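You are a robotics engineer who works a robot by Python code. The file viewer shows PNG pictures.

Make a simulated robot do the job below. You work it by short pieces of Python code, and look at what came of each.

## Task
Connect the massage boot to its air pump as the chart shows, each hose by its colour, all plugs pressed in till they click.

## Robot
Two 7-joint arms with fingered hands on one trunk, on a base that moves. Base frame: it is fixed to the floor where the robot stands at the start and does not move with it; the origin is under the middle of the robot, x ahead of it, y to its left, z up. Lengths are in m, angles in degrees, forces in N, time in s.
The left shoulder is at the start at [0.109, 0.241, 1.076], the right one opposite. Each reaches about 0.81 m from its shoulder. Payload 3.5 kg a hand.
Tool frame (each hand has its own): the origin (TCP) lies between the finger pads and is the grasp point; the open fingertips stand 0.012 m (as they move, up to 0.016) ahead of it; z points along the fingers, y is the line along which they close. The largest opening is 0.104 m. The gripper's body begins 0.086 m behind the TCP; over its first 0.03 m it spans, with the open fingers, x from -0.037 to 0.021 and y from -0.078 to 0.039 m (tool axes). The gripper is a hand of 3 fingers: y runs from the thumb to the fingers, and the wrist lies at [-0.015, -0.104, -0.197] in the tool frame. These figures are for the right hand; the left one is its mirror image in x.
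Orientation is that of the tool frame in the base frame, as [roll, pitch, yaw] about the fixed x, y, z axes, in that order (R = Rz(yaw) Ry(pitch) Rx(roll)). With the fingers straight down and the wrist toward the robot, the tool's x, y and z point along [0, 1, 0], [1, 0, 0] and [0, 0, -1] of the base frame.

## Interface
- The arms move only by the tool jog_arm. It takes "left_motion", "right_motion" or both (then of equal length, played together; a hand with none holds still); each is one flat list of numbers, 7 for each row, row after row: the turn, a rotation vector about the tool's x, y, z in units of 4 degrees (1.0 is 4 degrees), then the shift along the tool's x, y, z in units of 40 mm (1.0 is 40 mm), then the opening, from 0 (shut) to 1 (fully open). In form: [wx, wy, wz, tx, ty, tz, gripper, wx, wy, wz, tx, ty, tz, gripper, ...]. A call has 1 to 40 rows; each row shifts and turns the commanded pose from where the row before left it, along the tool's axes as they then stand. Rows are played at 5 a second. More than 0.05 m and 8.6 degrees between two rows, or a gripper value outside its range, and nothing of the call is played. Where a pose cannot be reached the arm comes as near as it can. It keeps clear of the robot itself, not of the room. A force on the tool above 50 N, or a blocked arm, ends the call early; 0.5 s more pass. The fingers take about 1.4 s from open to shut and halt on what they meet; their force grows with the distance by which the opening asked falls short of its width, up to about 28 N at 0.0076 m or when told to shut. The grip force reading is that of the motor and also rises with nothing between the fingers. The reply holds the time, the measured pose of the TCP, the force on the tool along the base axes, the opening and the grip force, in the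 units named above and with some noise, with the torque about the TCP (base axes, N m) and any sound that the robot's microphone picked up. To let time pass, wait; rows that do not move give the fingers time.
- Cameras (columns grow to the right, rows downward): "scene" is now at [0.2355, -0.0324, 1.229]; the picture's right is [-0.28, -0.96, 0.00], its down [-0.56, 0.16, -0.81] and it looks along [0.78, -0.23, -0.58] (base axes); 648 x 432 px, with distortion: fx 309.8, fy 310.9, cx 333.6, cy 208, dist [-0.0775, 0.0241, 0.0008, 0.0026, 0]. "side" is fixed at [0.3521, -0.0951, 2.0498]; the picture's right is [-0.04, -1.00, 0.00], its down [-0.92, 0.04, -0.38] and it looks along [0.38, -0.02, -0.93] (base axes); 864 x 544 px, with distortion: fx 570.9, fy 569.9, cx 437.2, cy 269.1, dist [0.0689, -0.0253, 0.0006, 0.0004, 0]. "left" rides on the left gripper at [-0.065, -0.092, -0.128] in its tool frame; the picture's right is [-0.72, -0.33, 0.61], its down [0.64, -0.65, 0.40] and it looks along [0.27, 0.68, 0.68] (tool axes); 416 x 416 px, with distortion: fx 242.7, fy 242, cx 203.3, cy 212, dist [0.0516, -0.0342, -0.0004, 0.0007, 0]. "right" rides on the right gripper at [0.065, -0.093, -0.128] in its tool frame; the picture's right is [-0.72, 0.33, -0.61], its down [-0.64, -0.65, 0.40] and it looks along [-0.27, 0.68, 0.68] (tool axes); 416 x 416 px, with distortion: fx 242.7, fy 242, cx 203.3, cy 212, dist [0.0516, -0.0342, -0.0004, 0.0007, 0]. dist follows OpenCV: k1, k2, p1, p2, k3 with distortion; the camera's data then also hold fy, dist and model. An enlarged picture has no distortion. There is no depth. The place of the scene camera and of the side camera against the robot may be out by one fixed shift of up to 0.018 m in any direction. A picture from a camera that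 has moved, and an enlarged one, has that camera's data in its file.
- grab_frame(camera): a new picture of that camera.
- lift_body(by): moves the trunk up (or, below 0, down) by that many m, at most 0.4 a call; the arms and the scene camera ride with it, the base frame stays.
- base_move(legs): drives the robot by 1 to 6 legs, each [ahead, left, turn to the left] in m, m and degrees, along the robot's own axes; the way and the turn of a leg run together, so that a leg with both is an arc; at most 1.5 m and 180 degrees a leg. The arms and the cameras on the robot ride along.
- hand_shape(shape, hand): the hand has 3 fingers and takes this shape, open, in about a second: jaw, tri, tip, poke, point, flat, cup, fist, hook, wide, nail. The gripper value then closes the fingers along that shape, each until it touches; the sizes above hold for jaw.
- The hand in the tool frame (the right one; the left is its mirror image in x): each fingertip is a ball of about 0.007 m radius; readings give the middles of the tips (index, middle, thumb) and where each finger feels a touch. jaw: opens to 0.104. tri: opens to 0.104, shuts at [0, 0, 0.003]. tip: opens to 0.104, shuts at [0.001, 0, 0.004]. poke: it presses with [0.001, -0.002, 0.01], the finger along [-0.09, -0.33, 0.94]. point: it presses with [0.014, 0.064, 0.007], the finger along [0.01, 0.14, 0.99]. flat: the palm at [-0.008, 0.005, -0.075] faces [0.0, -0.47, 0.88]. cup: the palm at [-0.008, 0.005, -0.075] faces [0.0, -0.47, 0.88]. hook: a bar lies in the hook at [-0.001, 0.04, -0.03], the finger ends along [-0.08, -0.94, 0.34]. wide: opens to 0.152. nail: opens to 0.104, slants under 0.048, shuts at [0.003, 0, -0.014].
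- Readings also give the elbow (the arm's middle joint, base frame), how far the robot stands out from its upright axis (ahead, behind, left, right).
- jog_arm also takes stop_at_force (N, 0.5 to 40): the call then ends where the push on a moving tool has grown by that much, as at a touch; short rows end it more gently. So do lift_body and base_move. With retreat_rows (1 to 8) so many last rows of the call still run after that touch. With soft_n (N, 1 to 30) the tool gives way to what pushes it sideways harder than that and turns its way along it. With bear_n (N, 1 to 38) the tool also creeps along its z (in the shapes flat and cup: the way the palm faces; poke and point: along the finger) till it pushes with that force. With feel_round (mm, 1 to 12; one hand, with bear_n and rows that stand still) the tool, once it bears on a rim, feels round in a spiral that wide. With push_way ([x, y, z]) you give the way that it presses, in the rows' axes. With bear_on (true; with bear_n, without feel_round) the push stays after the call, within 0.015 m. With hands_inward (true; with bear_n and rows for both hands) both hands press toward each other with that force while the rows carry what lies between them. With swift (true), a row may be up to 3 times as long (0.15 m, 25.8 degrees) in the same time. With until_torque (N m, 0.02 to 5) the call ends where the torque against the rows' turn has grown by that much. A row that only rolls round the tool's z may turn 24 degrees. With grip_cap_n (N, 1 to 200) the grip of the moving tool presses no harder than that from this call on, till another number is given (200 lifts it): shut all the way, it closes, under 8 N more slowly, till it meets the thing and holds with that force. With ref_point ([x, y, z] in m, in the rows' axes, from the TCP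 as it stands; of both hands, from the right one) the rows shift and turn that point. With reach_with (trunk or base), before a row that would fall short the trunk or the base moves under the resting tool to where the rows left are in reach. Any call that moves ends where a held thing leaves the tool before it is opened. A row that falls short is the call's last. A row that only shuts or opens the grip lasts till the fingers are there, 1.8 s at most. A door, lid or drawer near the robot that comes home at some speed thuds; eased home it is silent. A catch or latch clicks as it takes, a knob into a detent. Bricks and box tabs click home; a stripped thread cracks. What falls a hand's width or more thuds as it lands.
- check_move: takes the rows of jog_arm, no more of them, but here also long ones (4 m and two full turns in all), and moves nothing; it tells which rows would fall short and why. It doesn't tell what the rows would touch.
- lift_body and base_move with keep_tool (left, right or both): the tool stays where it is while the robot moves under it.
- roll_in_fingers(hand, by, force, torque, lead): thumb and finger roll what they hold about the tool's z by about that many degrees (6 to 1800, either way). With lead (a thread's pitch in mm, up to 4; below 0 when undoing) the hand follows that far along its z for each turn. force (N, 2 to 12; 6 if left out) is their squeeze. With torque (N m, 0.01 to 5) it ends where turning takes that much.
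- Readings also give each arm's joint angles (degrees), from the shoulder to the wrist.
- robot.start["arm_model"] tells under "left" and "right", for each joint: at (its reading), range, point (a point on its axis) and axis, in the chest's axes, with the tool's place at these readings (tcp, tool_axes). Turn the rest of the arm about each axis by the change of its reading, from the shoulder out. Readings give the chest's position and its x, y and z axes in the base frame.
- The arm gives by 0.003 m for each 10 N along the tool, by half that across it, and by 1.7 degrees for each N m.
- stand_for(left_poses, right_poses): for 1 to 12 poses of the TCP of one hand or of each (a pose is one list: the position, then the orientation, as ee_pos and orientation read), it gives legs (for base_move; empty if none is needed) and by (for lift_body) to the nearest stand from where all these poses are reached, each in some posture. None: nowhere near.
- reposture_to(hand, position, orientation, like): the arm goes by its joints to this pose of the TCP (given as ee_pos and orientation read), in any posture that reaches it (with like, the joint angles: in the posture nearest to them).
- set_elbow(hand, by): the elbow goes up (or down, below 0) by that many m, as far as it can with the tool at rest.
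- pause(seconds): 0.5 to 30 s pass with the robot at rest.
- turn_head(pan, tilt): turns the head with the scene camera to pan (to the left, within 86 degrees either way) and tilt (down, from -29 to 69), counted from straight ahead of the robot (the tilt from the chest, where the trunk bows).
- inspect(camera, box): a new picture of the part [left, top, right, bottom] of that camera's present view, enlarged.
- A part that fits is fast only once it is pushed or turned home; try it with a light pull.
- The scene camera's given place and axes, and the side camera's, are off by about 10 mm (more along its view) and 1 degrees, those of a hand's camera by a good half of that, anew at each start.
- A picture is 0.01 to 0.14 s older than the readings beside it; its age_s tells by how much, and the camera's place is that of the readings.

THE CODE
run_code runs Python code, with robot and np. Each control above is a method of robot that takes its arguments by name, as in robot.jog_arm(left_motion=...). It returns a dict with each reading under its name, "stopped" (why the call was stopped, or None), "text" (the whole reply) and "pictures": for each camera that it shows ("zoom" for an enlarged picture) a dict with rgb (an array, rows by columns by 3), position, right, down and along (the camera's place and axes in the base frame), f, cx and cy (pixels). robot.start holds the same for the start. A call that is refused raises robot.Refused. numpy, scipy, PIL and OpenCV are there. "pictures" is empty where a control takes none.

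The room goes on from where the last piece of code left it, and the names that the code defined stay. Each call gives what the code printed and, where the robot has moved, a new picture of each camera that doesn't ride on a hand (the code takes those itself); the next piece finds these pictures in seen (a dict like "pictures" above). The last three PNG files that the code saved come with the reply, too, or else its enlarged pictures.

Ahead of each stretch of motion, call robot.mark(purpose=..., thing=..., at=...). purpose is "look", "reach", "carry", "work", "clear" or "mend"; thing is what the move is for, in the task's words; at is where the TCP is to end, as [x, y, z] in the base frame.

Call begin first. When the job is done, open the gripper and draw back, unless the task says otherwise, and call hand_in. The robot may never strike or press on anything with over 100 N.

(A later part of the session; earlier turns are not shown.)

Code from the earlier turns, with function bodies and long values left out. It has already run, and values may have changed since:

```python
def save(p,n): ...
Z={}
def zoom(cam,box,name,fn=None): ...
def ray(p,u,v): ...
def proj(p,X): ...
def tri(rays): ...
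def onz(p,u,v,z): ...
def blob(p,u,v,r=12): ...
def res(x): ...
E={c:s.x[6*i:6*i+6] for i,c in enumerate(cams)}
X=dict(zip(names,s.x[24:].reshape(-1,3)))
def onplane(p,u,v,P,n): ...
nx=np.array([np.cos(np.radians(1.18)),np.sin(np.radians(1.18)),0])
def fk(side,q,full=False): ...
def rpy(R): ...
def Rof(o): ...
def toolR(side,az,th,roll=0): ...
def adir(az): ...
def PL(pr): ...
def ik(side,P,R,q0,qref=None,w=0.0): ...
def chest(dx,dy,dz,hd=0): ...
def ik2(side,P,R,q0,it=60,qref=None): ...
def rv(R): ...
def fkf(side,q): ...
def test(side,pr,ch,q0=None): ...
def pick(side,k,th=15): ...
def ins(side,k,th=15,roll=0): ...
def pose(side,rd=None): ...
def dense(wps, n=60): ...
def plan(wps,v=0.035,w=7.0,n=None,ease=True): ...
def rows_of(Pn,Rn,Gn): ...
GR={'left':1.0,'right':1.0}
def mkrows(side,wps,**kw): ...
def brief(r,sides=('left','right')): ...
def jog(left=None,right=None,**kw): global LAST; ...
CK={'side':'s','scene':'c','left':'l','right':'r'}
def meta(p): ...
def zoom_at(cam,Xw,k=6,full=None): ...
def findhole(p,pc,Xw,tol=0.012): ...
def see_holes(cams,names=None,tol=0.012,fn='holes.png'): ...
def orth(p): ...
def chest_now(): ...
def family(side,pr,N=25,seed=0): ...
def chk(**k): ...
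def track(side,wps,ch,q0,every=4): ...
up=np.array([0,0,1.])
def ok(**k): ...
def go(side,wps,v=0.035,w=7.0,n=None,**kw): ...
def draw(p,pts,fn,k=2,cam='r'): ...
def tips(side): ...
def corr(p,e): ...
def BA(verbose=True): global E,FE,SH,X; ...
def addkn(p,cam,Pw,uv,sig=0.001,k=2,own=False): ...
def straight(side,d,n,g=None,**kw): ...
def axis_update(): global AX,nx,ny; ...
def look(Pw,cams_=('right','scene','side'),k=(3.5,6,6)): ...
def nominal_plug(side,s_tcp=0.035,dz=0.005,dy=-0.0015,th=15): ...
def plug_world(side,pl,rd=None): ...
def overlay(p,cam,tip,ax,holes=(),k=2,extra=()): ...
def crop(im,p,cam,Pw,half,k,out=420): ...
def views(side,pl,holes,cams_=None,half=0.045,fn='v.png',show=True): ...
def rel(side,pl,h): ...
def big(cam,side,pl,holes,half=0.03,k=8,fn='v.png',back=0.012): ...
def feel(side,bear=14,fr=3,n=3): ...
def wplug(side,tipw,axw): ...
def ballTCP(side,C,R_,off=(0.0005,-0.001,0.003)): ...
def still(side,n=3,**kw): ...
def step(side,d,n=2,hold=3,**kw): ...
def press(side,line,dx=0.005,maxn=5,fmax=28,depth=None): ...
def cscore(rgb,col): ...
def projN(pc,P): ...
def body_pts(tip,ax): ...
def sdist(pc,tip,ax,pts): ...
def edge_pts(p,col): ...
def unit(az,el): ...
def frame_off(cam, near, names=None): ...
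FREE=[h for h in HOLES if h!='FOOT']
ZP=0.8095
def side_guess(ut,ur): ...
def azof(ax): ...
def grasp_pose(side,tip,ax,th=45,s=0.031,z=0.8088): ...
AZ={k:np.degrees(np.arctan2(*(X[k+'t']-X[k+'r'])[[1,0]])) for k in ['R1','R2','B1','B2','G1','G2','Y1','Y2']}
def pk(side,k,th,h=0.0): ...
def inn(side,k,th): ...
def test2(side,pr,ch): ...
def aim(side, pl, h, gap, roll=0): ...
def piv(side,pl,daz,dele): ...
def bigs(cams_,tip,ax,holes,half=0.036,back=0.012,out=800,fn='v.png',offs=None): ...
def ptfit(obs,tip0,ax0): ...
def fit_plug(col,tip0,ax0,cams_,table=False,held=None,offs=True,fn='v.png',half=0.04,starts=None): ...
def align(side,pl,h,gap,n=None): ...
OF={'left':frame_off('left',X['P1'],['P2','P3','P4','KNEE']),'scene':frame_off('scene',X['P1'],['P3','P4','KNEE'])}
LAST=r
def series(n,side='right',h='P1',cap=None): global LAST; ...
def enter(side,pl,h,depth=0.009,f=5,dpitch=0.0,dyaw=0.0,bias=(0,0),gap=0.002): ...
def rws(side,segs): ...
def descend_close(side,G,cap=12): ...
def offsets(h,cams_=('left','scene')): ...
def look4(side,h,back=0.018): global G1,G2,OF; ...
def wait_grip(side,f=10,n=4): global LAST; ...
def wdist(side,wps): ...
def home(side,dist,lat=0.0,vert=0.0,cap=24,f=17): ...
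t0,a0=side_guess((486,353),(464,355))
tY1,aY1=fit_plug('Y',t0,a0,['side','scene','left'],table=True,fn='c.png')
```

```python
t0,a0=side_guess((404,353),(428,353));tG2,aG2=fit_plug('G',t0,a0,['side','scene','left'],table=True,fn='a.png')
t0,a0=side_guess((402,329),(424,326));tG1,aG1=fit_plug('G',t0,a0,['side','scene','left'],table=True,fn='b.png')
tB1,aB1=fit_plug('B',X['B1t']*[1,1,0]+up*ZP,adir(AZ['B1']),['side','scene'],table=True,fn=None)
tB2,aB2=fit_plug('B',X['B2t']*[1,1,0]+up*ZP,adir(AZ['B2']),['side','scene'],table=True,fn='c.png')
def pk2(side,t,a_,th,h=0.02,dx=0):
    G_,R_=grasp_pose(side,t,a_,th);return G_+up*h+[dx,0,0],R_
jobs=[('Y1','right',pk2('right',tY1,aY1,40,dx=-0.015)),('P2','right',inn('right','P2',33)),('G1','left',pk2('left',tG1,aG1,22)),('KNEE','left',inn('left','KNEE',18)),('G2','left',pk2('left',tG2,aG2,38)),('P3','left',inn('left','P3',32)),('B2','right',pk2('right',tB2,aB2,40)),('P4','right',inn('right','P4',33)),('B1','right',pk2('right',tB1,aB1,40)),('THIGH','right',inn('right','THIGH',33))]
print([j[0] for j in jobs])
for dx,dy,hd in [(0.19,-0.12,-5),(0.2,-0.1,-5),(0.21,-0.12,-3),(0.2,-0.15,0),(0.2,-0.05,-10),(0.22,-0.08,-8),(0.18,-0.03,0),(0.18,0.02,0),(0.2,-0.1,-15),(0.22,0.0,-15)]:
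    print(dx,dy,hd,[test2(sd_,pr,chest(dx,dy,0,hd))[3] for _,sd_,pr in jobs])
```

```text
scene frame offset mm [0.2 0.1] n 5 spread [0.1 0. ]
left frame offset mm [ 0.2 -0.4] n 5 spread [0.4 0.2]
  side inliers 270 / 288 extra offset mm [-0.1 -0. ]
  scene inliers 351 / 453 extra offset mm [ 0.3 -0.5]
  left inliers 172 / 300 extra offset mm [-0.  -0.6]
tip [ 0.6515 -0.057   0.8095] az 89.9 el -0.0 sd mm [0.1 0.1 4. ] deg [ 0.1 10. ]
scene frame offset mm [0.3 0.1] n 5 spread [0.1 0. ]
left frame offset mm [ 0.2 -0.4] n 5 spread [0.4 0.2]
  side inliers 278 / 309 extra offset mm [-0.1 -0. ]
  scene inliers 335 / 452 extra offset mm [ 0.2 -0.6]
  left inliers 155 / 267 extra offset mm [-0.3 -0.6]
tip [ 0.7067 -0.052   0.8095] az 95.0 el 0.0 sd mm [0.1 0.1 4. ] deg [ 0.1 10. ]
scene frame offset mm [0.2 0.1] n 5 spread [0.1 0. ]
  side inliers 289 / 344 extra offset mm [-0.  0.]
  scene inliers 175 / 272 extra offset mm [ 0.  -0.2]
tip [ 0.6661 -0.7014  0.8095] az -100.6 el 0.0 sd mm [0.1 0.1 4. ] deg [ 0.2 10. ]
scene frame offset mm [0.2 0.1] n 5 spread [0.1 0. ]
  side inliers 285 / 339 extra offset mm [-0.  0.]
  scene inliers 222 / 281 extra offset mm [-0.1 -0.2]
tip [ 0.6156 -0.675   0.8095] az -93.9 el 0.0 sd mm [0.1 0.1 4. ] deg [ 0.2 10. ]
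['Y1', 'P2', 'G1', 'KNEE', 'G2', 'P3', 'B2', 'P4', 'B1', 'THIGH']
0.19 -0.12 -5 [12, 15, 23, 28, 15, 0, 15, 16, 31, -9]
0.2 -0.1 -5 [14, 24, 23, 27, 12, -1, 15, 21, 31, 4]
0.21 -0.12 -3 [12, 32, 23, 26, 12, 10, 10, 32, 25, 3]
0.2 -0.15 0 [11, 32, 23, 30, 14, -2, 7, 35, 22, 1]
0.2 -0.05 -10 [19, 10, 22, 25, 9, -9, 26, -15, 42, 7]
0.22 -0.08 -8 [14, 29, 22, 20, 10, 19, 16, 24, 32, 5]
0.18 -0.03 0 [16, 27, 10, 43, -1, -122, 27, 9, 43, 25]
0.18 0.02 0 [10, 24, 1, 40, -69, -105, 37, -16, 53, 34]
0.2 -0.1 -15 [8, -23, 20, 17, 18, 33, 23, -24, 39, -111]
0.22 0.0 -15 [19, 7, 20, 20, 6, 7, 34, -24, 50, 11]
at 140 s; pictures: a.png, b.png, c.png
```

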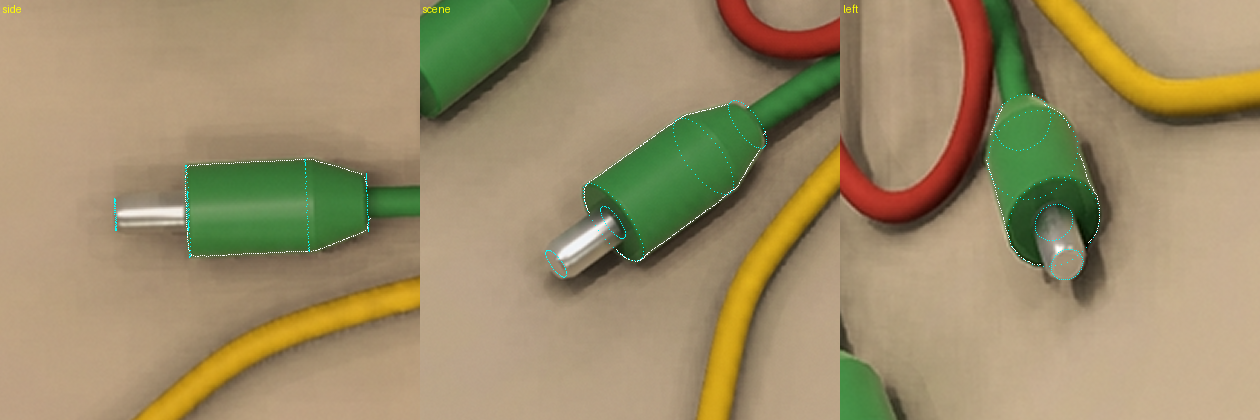

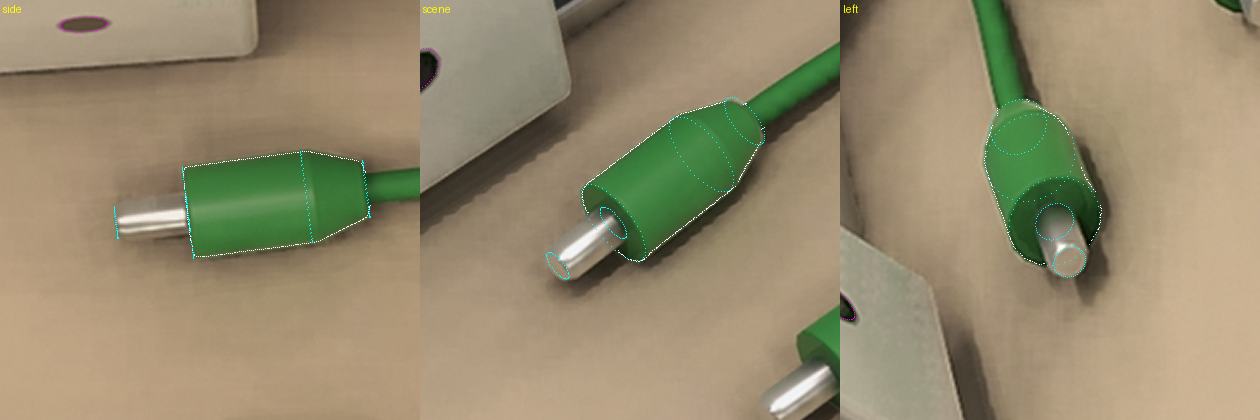

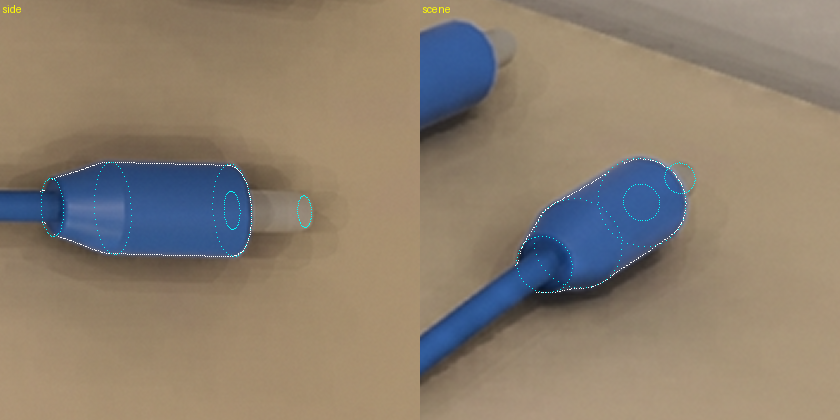

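```python
import inspect as _I
print(pose('right')); print(GR)
```

```text
(array([ 0.7258, -0.2294,  0.8444]), array([[-0.8678, -0.1234,  0.4813],
       [-0.1019,  0.9923,  0.0706],
       [-0.4863,  0.0122, -0.8737]]))
{'left': 0.48, 'right': 0.0}
at 140 s; pictures: none, as the robot has not moved
```

```python
from PIL import Image
r1=robot.grab_frame(camera='side'); r2=robot.grab_frame(camera='scene')
Image.fromarray(r1['pictures']['side']['rgb']).save('a.png')
Image.fromarray(r2['pictures']['scene']['rgb']).save('b.png')
z=robot.inspect(camera='side',box=[330,180,750,420])
Image.fromarray(z['pictures']['zoom']['rgb']).save('c.png')
```

```text
at 140 s; pictures: a.png, b.png, c.png
```

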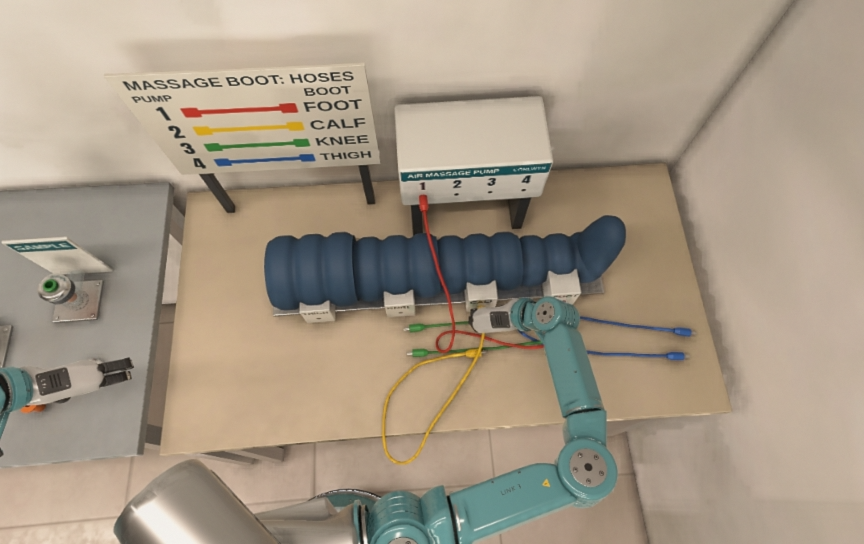

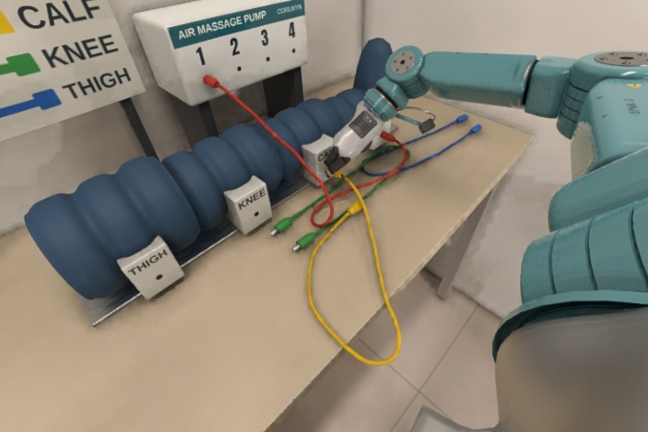

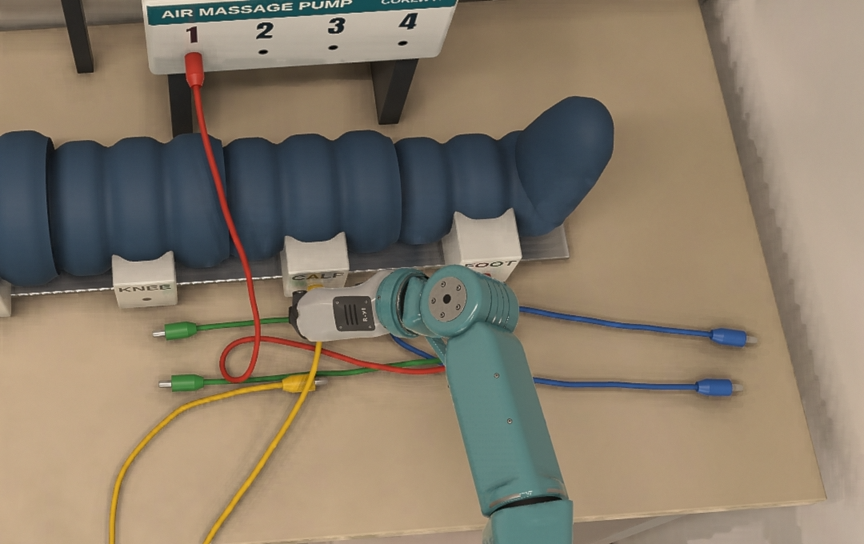

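```python
p=zoom('side',[410,300,530,376],'y1','a.png')
p=zoom('scene',[290,160,410,240],'y1s','b.png')
r=robot.grab_frame(camera='right');Image.fromarray(r['pictures']['right']['rgb']).resize((832,832)).save('c.png')
```

```text
at 140 s; pictures: a.png, b.png, c.png
```

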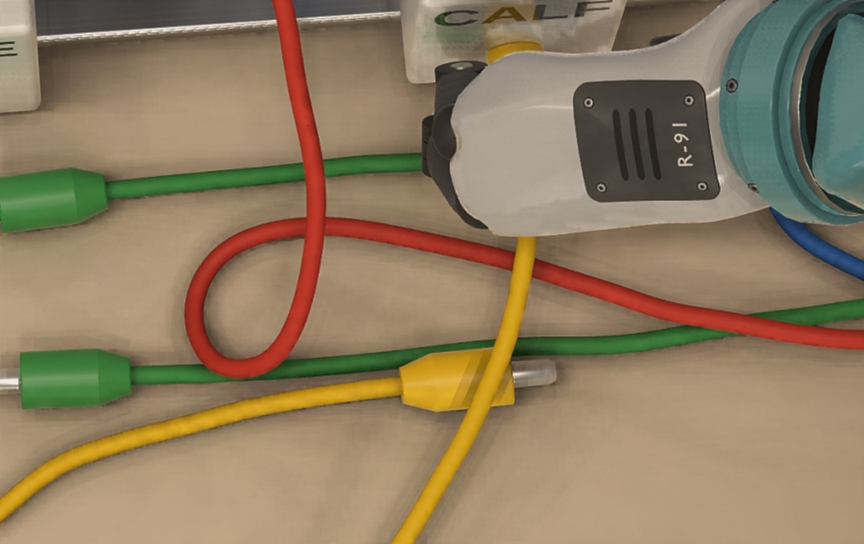

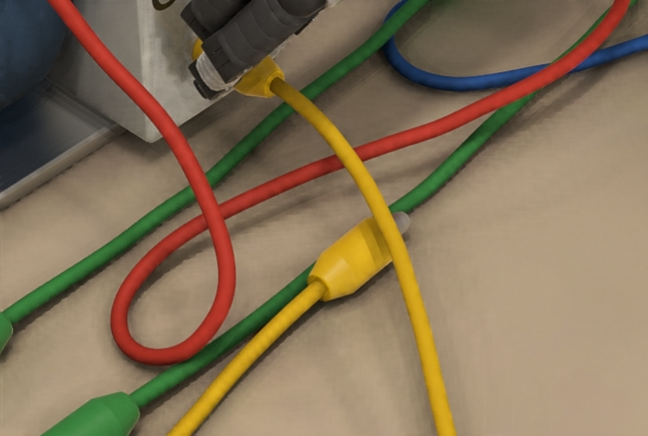

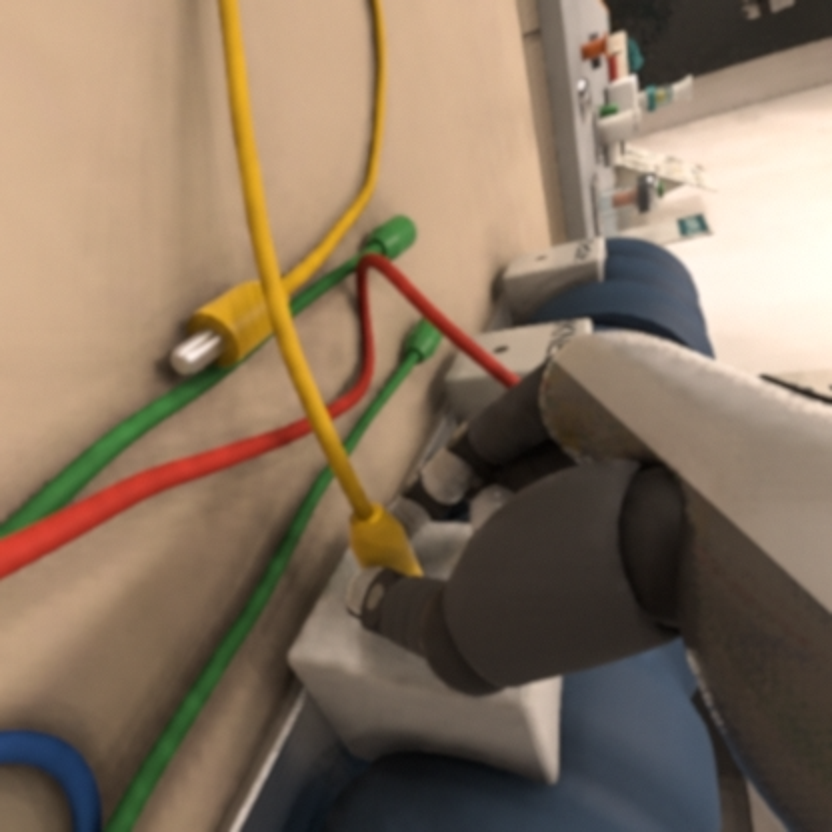

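```python
print([l for l in LAST['text'].split('\n') if l.startswith(('stands','chest','robot x','right_j','right_el','left_j','left_el'))])
cn=chest_now();cB=chest(0.22,-0.08,0,-8)
for th in (30,35,40):
    for nm,ch in (('now',cn),('B',cB)):
        print(th,nm,'Y1',test2('right',pk2('right',tY1,aY1,th,h=0.0),ch),'P2',test2('right',inn('right','P2',th),ch))
P_,R_=pose('right')
Pm=np.array([0.665,-0.215,0.94])
for az in (0,-20,-40,-60):
    Rm=toolR('right',az,32)
    print(az,test2('right',(Pm,Rm),cn),test2('right',(Pm,Rm),cB))
```

```text
['left_joint angles: [99.1, 63.7, -51.7, 117.7, 110.0, -80.9, -28.8]', 'left_elbow: [0.3361, 0.7069, 1.0818]', 'right_joint angles: [136.1, 91.5, -131.3, 86.9, 134.8, -61.4, -117.1]', 'right_elbow: [0.3801, -0.3451, 1.0711]', 'robot x, y, heading: [0.1589, 0.1713, 9.7]', 'stands out: [0.503, 0.24, 0.575, 0.652]', 'chest position: [0.2483, 0.1842, 1.0829]', 'chest axes: [[0.9554, 0.1628, -0.2465], [-0.1679, 0.9858, 0.0003], [0.243, 0.0411, 0.9691]]']
30 now Y1 (array([ 74.,  90., -82., 139.,  26., -81.,  58.]), np.float64(0.0), array([ 0.38, -0.34,  1.07]), 5) P2 (array([ 115.,   38.,  -60.,   11.,  101.,  -90., -114.]), np.float64(1.9), array([ 0.58, -0.17,  1.14]), -16)
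30 B Y1 (array([ 121.,   -0., -121.,  122.,   62.,  -94.,  105.]), np.float64(0.0), array([ 0.59, -0.35,  1.15]), 21) P2 (array([107.,   8., -63.,  48.,  94., -70., -72.]), np.float64(0.0), array([ 0.59, -0.39,  1.1 ]), 23)
35 now Y1 (array([ 74.,  87., -84., 140.,  22., -88.,  57.]), np.float64(0.0), array([ 0.4 , -0.34,  1.06]), 4) P2 (array([ 106.,   49.,  -57.,   35.,  104.,  -84., -106.]), np.float64(0.0), array([ 0.56, -0.22,  1.1 ]), 10)
35 B Y1 (array([ 122.,   -5., -122.,  119.,   65.,  -95.,  103.]), np.float64(0.0), array([ 0.59, -0.33,  1.15]), 18) P2 (array([105.,  12., -64.,  57.,  92., -65., -69.]), np.float64(0.0), array([ 0.58, -0.41,  1.09]), 32)
40 now Y1 (array([ 76.,  83., -87., 140.,  18., -94.,  57.]), np.float64(0.0), array([ 0.41, -0.33,  1.05]), 4) P2 (array([ 100.,   54.,  -53.,   46.,  105.,  -79., -105.]), np.float64(0.0), array([ 0.54, -0.24,  1.08]), 21)
40 B Y1 (array([ 122.,   -9., -124.,  116.,   67.,  -98.,  102.]), np.float64(0.0), array([ 0.59, -0.3 ,  1.15]), 14) P2 (array([107.,  17., -73.,  65.,  95., -56., -67.]), np.float64(0.0), array([ 0.58, -0.43,  1.1 ]), 40)
0 (array([108., 107., -86., 110., 125., -63., -94.]), np.float64(0.0), array([ 0.3 , -0.35,  1.08]), 34) (array([ 96.,  50., -72., 133.,  77., -58., -23.]), np.float64(0.0), array([ 0.47, -0.57,  1.05]), 11)
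-20 (array([ 98., 112., -78., 122., 110., -49., -66.]), np.float64(0.0), array([ 0.27, -0.35,  1.09]), 22) (array([102.,  44., -78., 139.,  59., -69.,  10.]), np.float64(0.0), array([ 0.5 , -0.55,  1.07]), 5)
-40 (array([ 93., 112., -73., 132.,  82., -46., -25.]), np.float64(0.0), array([ 0.27, -0.35,  1.1 ]), 12) (array([115.,  35., -90., 139.,  53., -82.,  40.]), np.float64(0.0), array([ 0.53, -0.52,  1.12]), 5)
-60 (array([ 93., 106., -71., 138.,  60., -62.,  10.]), np.float64(0.0), array([ 0.3 , -0.35,  1.1 ]), 6) (array([ 130.,   22., -104.,  134.,   60.,  -87.,   67.]), np.float64(0.0), array([ 0.54, -0.46,  1.2 ]), 10)
at 140 s; pictures: none, as the robot has not moved
```

```python
import cv2
def cmask(rgb,col):
    h=cv2.cvtColor(rgb,cv2.COLOR_RGB2HSV);H,S_,V=h[...,0].astype(int),h[...,1],h[...,2]
    if col=='Y': return (H>17)&(H<32)&(S_>170)&(V>90)
    if col=='R': return ((H<7)|(H>172))&(S_>140)&(V>60)
    if col=='G': return (H>45)&(H<85)&(S_>90)&(V>30)
    if col=='B': return (H>100)&(H<125)&(S_>150)&(V>90)
def heights(pa,pb,col,pts,zr=(0.803,0.95),ka='s',kb=None):
    A=corr(pa,E[CK['side']]);B=corr(pb,E[CK['scene']]);D=cv2.distanceTransform(cmask(pb['rgb'],col).astype(np.uint8),cv2.DIST_L2,5)
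    out=[]
    for u,v in pts:
        zs=np.arange(zr[0],zr[1],0.001);Ps=np.array([onz(A,u,v,z) for z in zs]);uv=projN(B,Ps)
        d=np.array([D[int(round(b)),int(round(a))] if 0<=a<D.shape[1]-1 and 0<=b<D.shape[0]-1 else 0 for a,b in uv])
        pk=[i for i in range(len(d)) if d[i]>2 and d[i]==d[max(0,i-6):i+7].max()]
        print((u,v),[tuple(Ps[i].round(3)) for i in pk][:4])
np.set_printoptions(legacy='1.25')
print('yellow arch');heights(Z['y1'],Z['y1s'],'Y',[(524,245),(519,290),(506,345),(490,385),(470,425),(445,470),(422,510),(405,540)])
print('red');heights(Z['y1'],Z['y1s'],'R',[(285,10),(300,90),(313,160),(315,260),(300,320),(275,358),(240,369),(208,350),(195,310),(210,265),(260,232),(360,230),(450,248),(560,278),(680,312)])
print('green');heights(Z['y1'],Z['y1s'],'G',[(160,375),(300,368),(370,359),(430,350),(560,346),(640,341)])
print('yellow tail');heights(Z['y1'],Z['y1s'],'Y',[(380,388),(300,400),(200,424),(100,452)])
print(tY1,aY1)
```

```text
yellow arch
(524, 245) [(0.678, -0.227, 0.841)]
(519, 290) [(0.665, -0.224, 0.837)]
(506, 345) [(0.656, -0.222, 0.803), (0.649, -0.219, 0.832), (0.649, -0.219, 0.833)]
(490, 385) [(0.641, -0.215, 0.816)]
(470, 425) [(0.626, -0.207, 0.827)]
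(445, 470) [(0.613, -0.198, 0.827), (0.613, -0.198, 0.828)]
(422, 510) [(0.602, -0.191, 0.825)]
(405, 540) [(0.593, -0.185, 0.822)]
red
(285, 10) [(0.737, -0.156, 0.902)]
(300, 90) [(0.716, -0.159, 0.888)]
(313, 160) [(0.698, -0.162, 0.876)]
(315, 260) [(0.678, -0.163, 0.834), (0.673, -0.162, 0.854)]
(300, 320) [(0.659, -0.157, 0.839), (0.658, -0.157, 0.84), (0.652, -0.156, 0.864)]
(275, 358) [(0.649, -0.149, 0.83), (0.649, -0.149, 0.833), (0.636, -0.147, 0.883)]
(240, 369) [(0.649, -0.138, 0.822), (0.638, -0.137, 0.867), (0.632, -0.137, 0.889)]
(208, 350) [(0.658, -0.129, 0.81), (0.64, -0.128, 0.881), (0.636, -0.127, 0.899)]
(195, 310) [(0.672, -0.126, 0.804), (0.659, -0.125, 0.855), (0.659, -0.125, 0.856), (0.643, -0.124, 0.917)]
(210, 265) [(0.684, -0.131, 0.813), (0.656, -0.129, 0.916)]
(260, 232) [(0.696, -0.148, 0.806), (0.671, -0.145, 0.895)]
(360, 230) [(0.692, -0.178, 0.816), (0.692, -0.178, 0.817), (0.688, -0.178, 0.83)]
(450, 248) [(0.684, -0.206, 0.82), (0.684, -0.206, 0.821)]
(560, 278) [(0.671, -0.238, 0.827)]
(680, 312) [(0.659, -0.275, 0.824), (0.659, -0.274, 0.825)]
green
(160, 375) [(0.651, -0.114, 0.809), (0.626, -0.113, 0.911)]
(300, 368) [(0.652, -0.157, 0.804), (0.624, -0.153, 0.921)]
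(370, 359) [(0.654, -0.179, 0.803), (0.625, -0.172, 0.923)]
(430, 350) [(0.627, -0.189, 0.922)]
(560, 346) []
(640, 341) [(0.656, -0.264, 0.803)]
yellow tail
(380, 388) [(0.643, -0.182, 0.809), (0.641, -0.181, 0.821), (0.624, -0.177, 0.891)]
(300, 400) [(0.641, -0.157, 0.807), (0.641, -0.157, 0.808), (0.614, -0.152, 0.925)]
(200, 424) [(0.636, -0.125, 0.806), (0.636, -0.125, 0.807)]
(100, 452) []
[ 0.646  -0.2356  0.8095] [ 0.0417 -0.9991  0.    ]
at 140 s; pictures: none, as the robot has not moved
```

```python
print(LAST['right_fingertips'],LAST['right_grip_width'])
P_,R_=pose('right')
def y1pose(s,lat,zc,th=38,roll=0,t=None,a=None):
    t=tY1 if t is None else t;a=aY1 if a is None else a
    R2=toolR('right',azof(a),th,roll);l=np.cross(up,a);l/=np.linalg.norm(l)
    C=t-a*s+l*lat;C[2]=zc
    return ballTCP('right',C,R2,(0.0007,-0.0005,0.0025)),R2
print(np.cross(up,aY1))
for roll in (0,-10,10):
    H0=y1pose(0.062,0.0,0.875,36,roll)
    wp=[(P_-R_[:,2]*0.03+up*0.005,R_,0.3),(np.array([0.69,-0.225,0.905]),toolR('right',-25,30),0.3),(np.array([0.655,-0.195,0.90]),toolR('right',-70,34,roll),0.28),(H0[0],H0[1],0.28)]
    print(roll,wdist('right',wp),H0[1][:,2].round(2))
    full=wp+[(*y1pose(0.052,0,0.817),0.28),(*y1pose(0.030,0,0.817),0.28),(*y1pose(0.030,-0.021,0.817),0.24),(*y1pose(0.030,-0.021,0.8103),0.24)]
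    print(wdist('right',full)[-8:])
    GR['right']=0.3;rows=mkrows('right',full);GR['right']=0.0
    print(len(rows)//7,ok(right_motion=rows))
```

```text
[[0.0005, 0.0142, 0.0046], [-0.0095, -0.0028, -0.0588], [-0.0001, -0.0113, 0.0019]] 0.013
[ 0.9991  0.0417 -0.    ]
0 [0.461 0.455 0.439 0.418 0.398 0.378 0.359 0.338 0.317 0.297 0.278 0.262 0.247 0.236 0.23  0.228 0.23  0.231] [ 0.02 -0.59 -0.81]
[0.234 0.227 0.226 0.233 0.242 0.251 0.237 0.237]
right hand would fall short: row 14, 15 (row 14: joint 4 at its end (1 is at the shoulder); short by 0.013 m and 7.0 degrees; the last pose is in reach with the trunk moved by 0.05 m; with reach_with the robot looks for a place from which the rows are in reach)
20 False
-10 [0.461 0.455 0.438 0.418 0.398 0.378 0.358 0.338 0.319 0.302 0.286 0.274 0.264 0.259 0.256 0.256 0.259 0.261] [-0.12 -0.59 -0.8 ]
[0.258 0.255 0.256 0.255 0.25  0.251 0.237 0.237]
20 True
10 [0.461 0.455 0.438 0.417 0.397 0.377 0.357 0.336 0.314 0.293 0.272 0.252 0.234 0.219 0.209 0.205 0.207 0.208] [ 0.16 -0.58 -0.8 ]
[0.216 0.205 0.203 0.215 0.236 0.251 0.237 0.237]
right hand would fall short: row 12, 13, 14, 15, 16 (row 12: joint 4 at its end (1 is at the shoulder); short by 0.003 m and 2.0 degrees; the last pose is in reach with the trunk moved by 0.05 m; with reach_with the robot looks for a place from which the rows are in reach)
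20 False
at 140 s; pictures: scene, side
```

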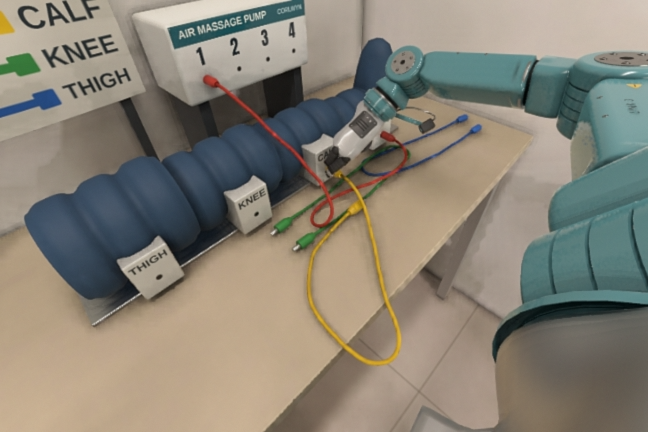

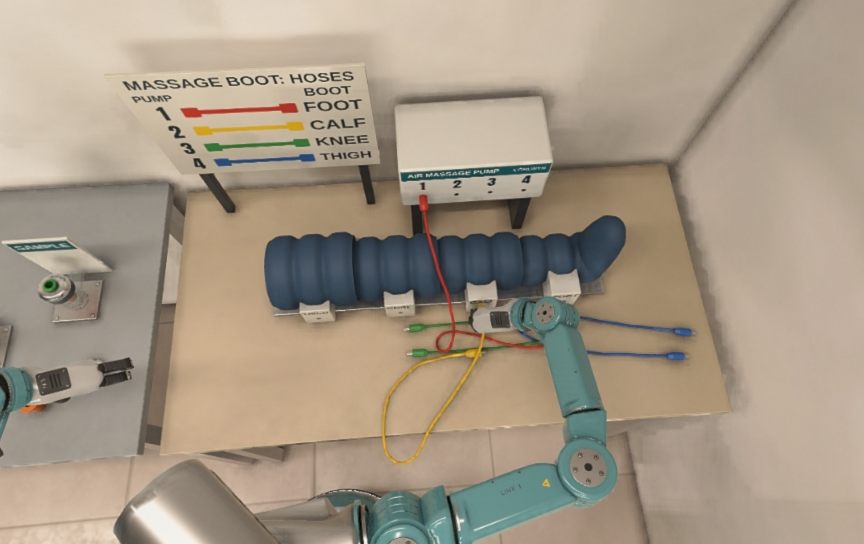

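```python
P_,R_=pose('right')
H0=y1pose(0.062,0.0,0.872,36,-10)
robot.mark(purpose='clear',thing='yellow plug in CALF',at=[float(x) for x in P_-R_[:,2]*0.03])
jog(right=[0,0,0,0,0,0,0.3])
print(LAST['right_fingertips'])
robot.mark(purpose='reach',thing='free yellow plug',at=[float(x) for x in H0[0]])
P_,R_=pose('right')
wp=[(P_-R_[:,2]*0.03+up*0.005,R_,0.3),(np.array([0.69,-0.225,0.905]),toolR('right',-25,30),0.3),(np.array([0.655,-0.195,0.90]),toolR('right',-70,34,-10),0.28),(H0[0],H0[1],0.28)]
go('right',wp,v=0.025,w=7,stop_at_force=None) if False else go('right',wp,v=0.025,w=7)
p=zoom('side',[410,300,530,376],'y1','a.png')
p=zoom('scene',[290,160,410,240],'y1s','b.png')
r=robot.grab_frame(camera='right');Image.fromarray(r['pictures']['right']['rgb']).resize((832,832)).save('c.png')
```

```text
t 142.2 stopped: None
  right [0.7256, -0.2295, 0.8444] [179.2, 29.1, -173.1] F [0.2, -0.1, 0.4] T [-0.02, 0.01, 0.04] w 0.0311 gf 0.1
    q [136.0, 91.3, -131.4, 86.6, 135.1, -61.5, -117.5] el [0.3809, -0.3456, 1.0716] tips [[-0.0001, 0.0225, 0.0051], [-0.009, -0.0038, -0.0479], [-0.0002, -0.024, 0.0025]]
  >> left_mean force: [-0.02, 0.0, 0.07]
  >> right_mean force: [0.15, -0.11, -0.22]
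  >> right joints allow a turn about the tool's z of: [70.0, -110.0]
[[-0.0001, 0.0225, 0.0051], [-0.009, -0.0038, -0.0479], [-0.0002, -0.024, 0.0025]]
t 146.1 stopped: None
  right [0.6405, -0.1735, 0.8757] [-167.6, 35.5, 99.5] F [-0.3, 0.8, -1.4] T [0.0, -0.03, -0.02] w 0.0298 gf 0.0
    q [120.3, 78.4, -112.5, 138.6, 47.9, -99.2, 51.2] el [0.4406, -0.3204, 1.0931] tips [[-0.0001, 0.0225, 0.0051], [-0.0095, -0.0044, -0.0473], [0.0002, -0.0227, 0.0031]]
  >> right joints allow a turn about the tool's z of: [70.0, -200.0]
   err mm [-3.8 -0.8  1.4] deg [-0.1  0.1 -0.1]
at 146 s; pictures: scene, side, a.png, b.png, c.png
```

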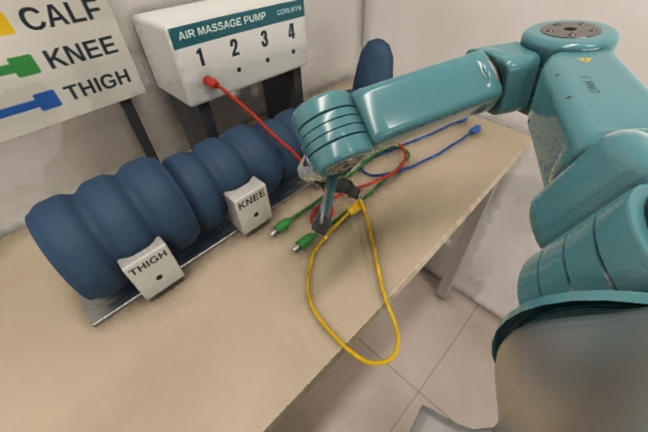

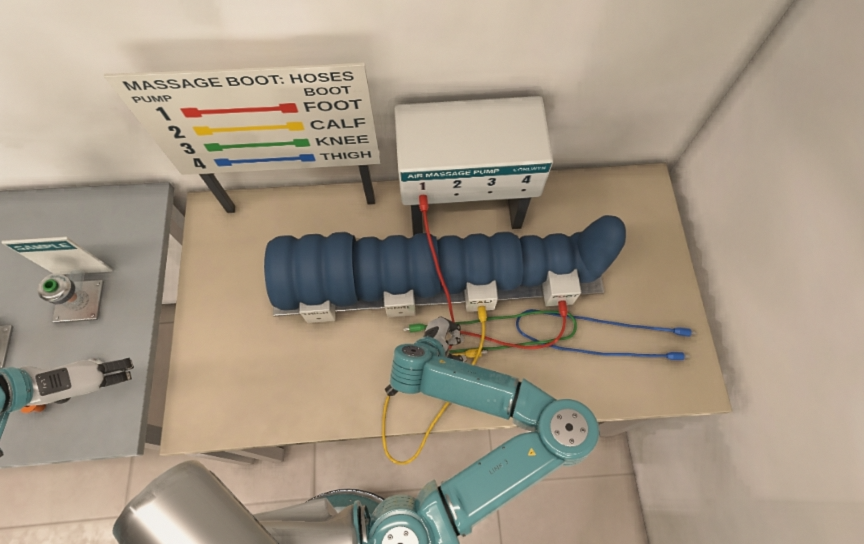

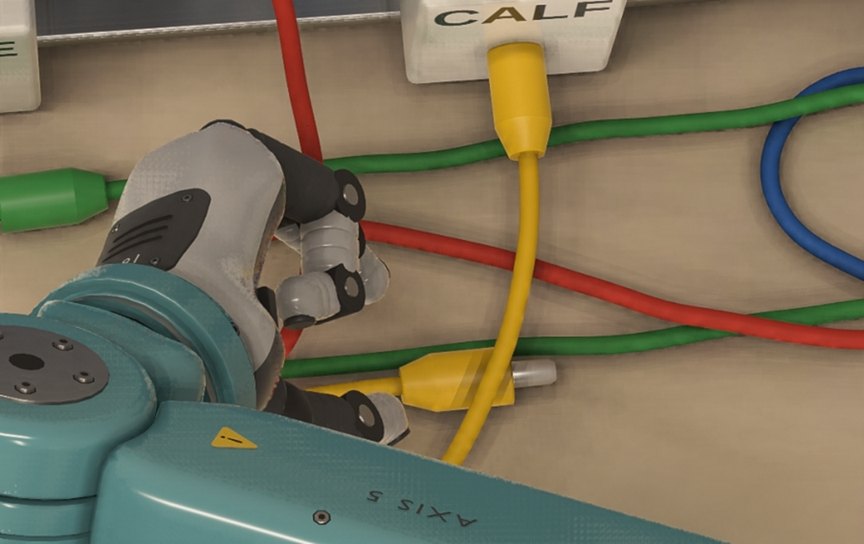

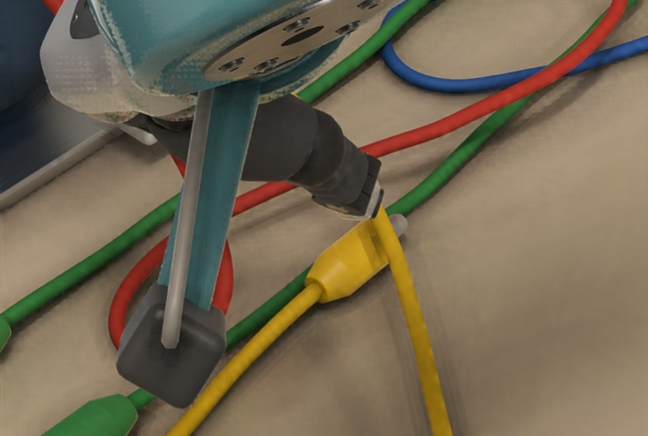

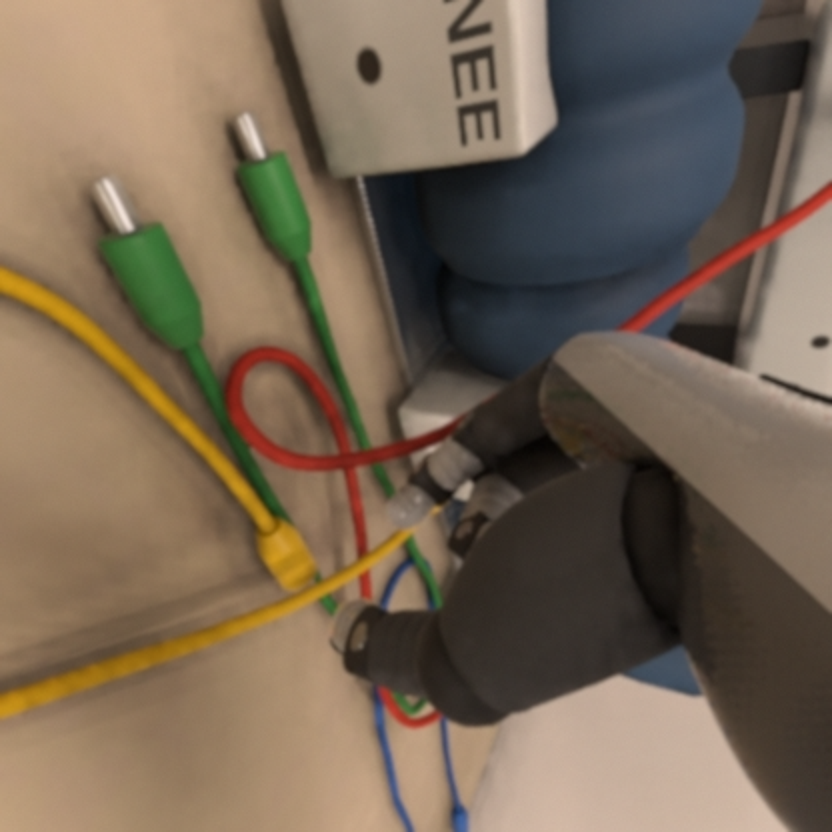

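```python
r=robot.grab_frame(camera='right');print({k:v for k,v in r.items() if k.startswith('right_ee') or k.startswith('right_or') or k=='clock'}, r['text'][:300])
tY1n,aY1n=fit_plug('Y',tY1,aY1,['side','scene','right'],table=True,fn='a.png')[:2]
print(tY1n,azof(aY1n))
```

```text
{} taken
scene frame offset mm [0.2 0.1] n 5 spread [0.1 0.1]
right frame offset mm [-0.   0.4] n 2 spread [0.4 0.1]
  side inliers 240 / 709 extra offset mm [-0. -0.]
  scene inliers 229 / 610 extra offset mm [-0.1  0.1]
  right inliers 370 / 826 extra offset mm [-0.   0.4]
tip [ 0.6458 -0.2357  0.8095] az -87.9 el 0.0 sd mm [0.1 0.1 4. ] deg [ 0.2 10. ]
[ 0.6458 -0.2357  0.8095] -87.87684664473151
at 146 s; pictures: a.png
```

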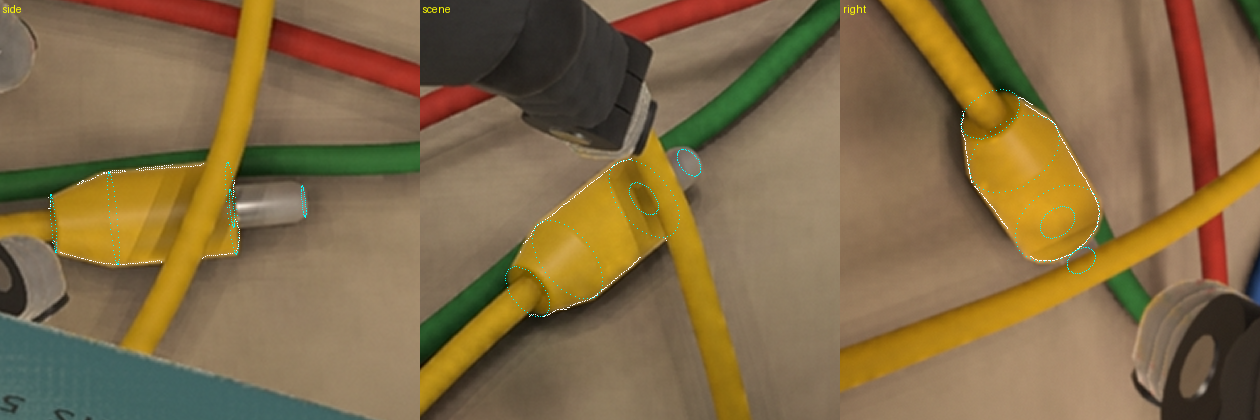

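```python
tY1,aY1=tY1n,aY1n
wp=[(*y1pose(0.052,0.001,0.845,36,-8),0.28),(*y1pose(0.045,0.001,0.824,37,-3),0.28),(*y1pose(0.031,0.001,0.8195,38,0),0.28)]
print(wdist('right',wp))
robot.mark(purpose='reach',thing='free yellow plug',at=[float(x) for x in wp[-1][0]])
go('right',wp,v=0.012,w=4,stop_at_force=5)
def views(Xw,side='right',cams=('side','scene'),k=6):
    for cam,fn in zip(list(cams)+[side],('a.png','b.png','c.png')):
        p=zoom_at(cam,np.array(Xw),k=k if cam!=side else 2.2)
        if p is None: p=robot.grab_frame(camera=cam)['pictures'][cam]
        Z[cam]=p;im=Image.fromarray(p['rgb']);im=im if im.width>500 else im.resize((832,832),Image.BICUBIC);im.save(fn)
views(tY1-aY1*0.03)
```

```text
[0.26  0.262 0.26  0.256 0.255]
t 149.2 stopped: None
  right [0.6471, -0.2035, 0.8223] [-180.0, 38.0, 92.2] F [-0.2, 0.6, 0.9] T [0.01, -0.01, -0.01] w 0.0297 gf 0.0
    q [109.3, 84.1, -119.3, 139.8, 22.7, -91.2, 59.2] el [0.4101, -0.3346, 1.0705] tips [[-0.0001, 0.0225, 0.0051], [-0.0095, -0.0044, -0.0473], [0.0002, -0.0227, 0.0031]]
  >> right joints allow a turn about the tool's z of: [30.0, -250.0]
   err mm [1.  0.2 0.4] deg [-0.   0.   0.1]
at 149 s; pictures: scene, side, a.png, b.png, c.png
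```

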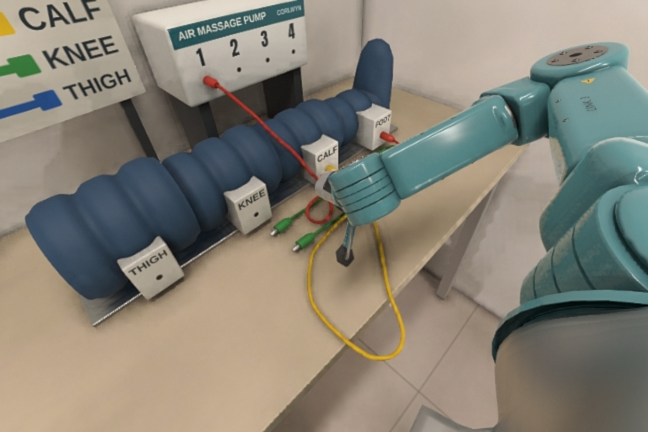

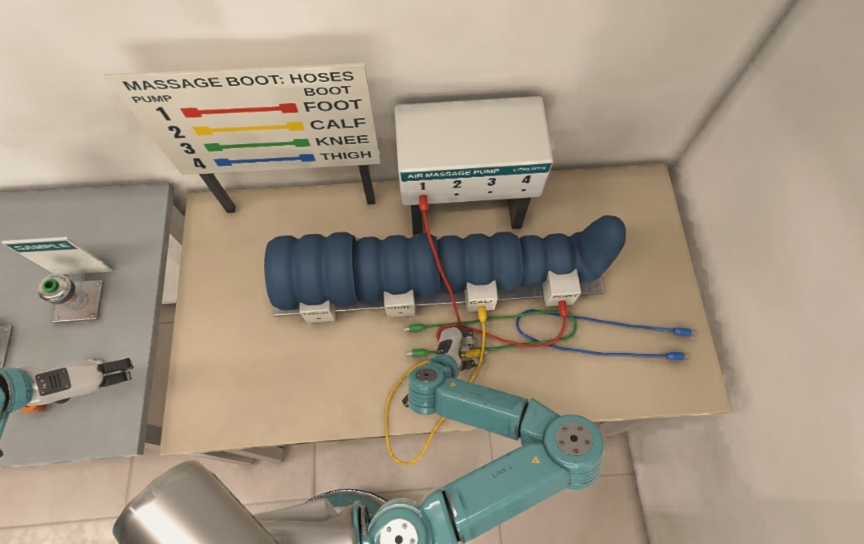

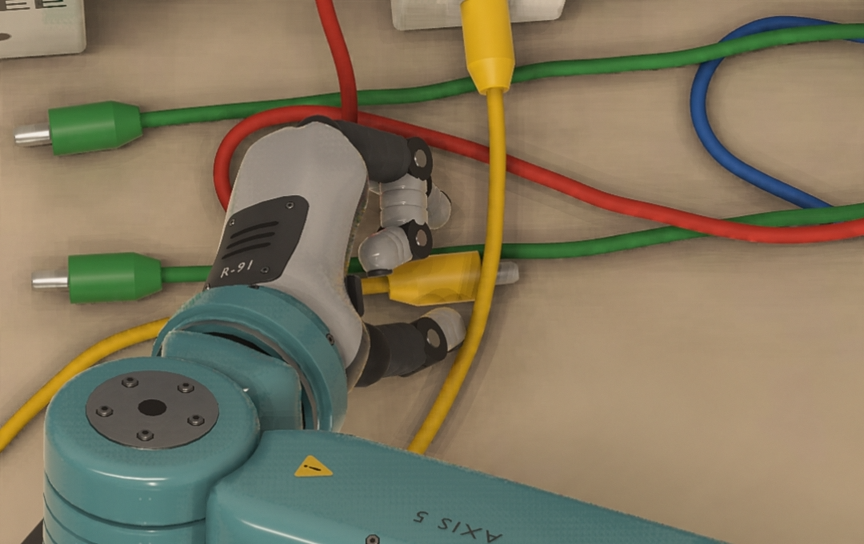

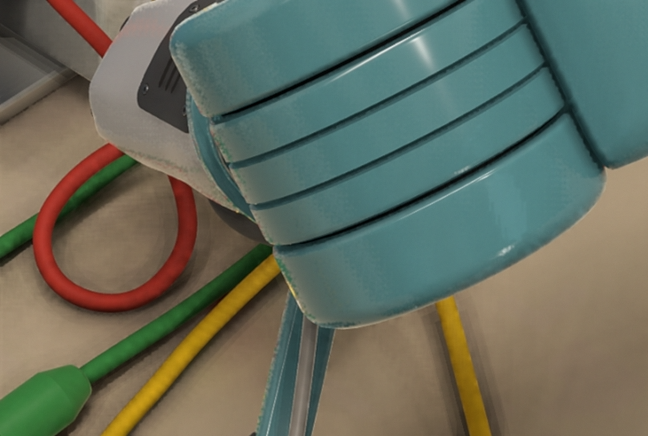

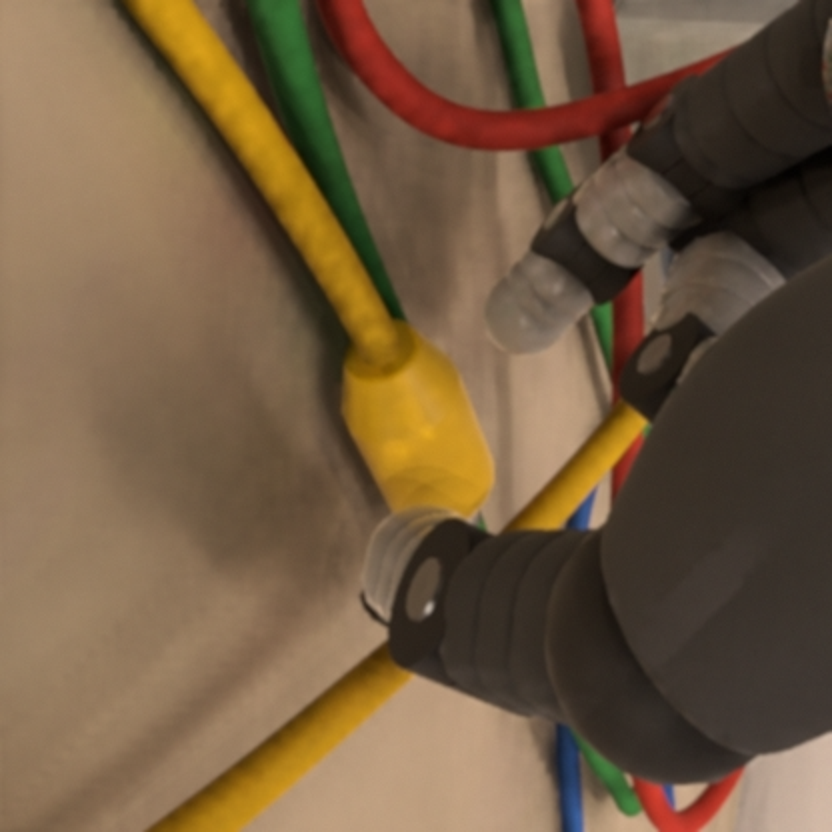

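```python
l=np.cross(up,aY1);I=tY1-aY1*0.030+l*(-0.002);I[2]=0.8166
R2=toolR('right',-94,38,0);P2=I-R2@np.array([0,0.0205,0.005])
wp=[(P2,R2,0.24)];print(wdist('right',wp),P2)
robot.mark(purpose='reach',thing='free yellow plug',at=[float(x) for x in P2])
go('right',wp,v=0.008,w=3,stop_at_force=5)
views(tY1-aY1*0.03-l*0.015)
```

```text
[0.256 0.243] [ 0.6225 -0.2013  0.8205]
t 150.9 stopped: None
  right [0.6203, -0.2019, 0.8204] [-179.7, 38.2, 86.2] F [0.4, 0.5, 0.3] T [0.01, 0.0, 0.04] w 0.0254 gf 0.1
    q [107.5, 82.3, -119.1, 142.5, 24.3, -99.1, 66.1] el [0.4222, -0.3299, 1.0696] tips [[-0.0002, 0.02, 0.0042], [-0.0095, -0.0044, -0.0473], [0.0001, -0.0204, 0.004]]
  >> right_touch: [[0.0028, 0.0157, 0.0066], -, -]
  >> right joints allow a turn about the tool's z of: [20.0, -250.0]
   err mm [-2.2 -0.6 -0.1] deg [-0.2  0.2  0. ]
at 151 s; pictures: scene, side, a.png, b.png, c.png
```

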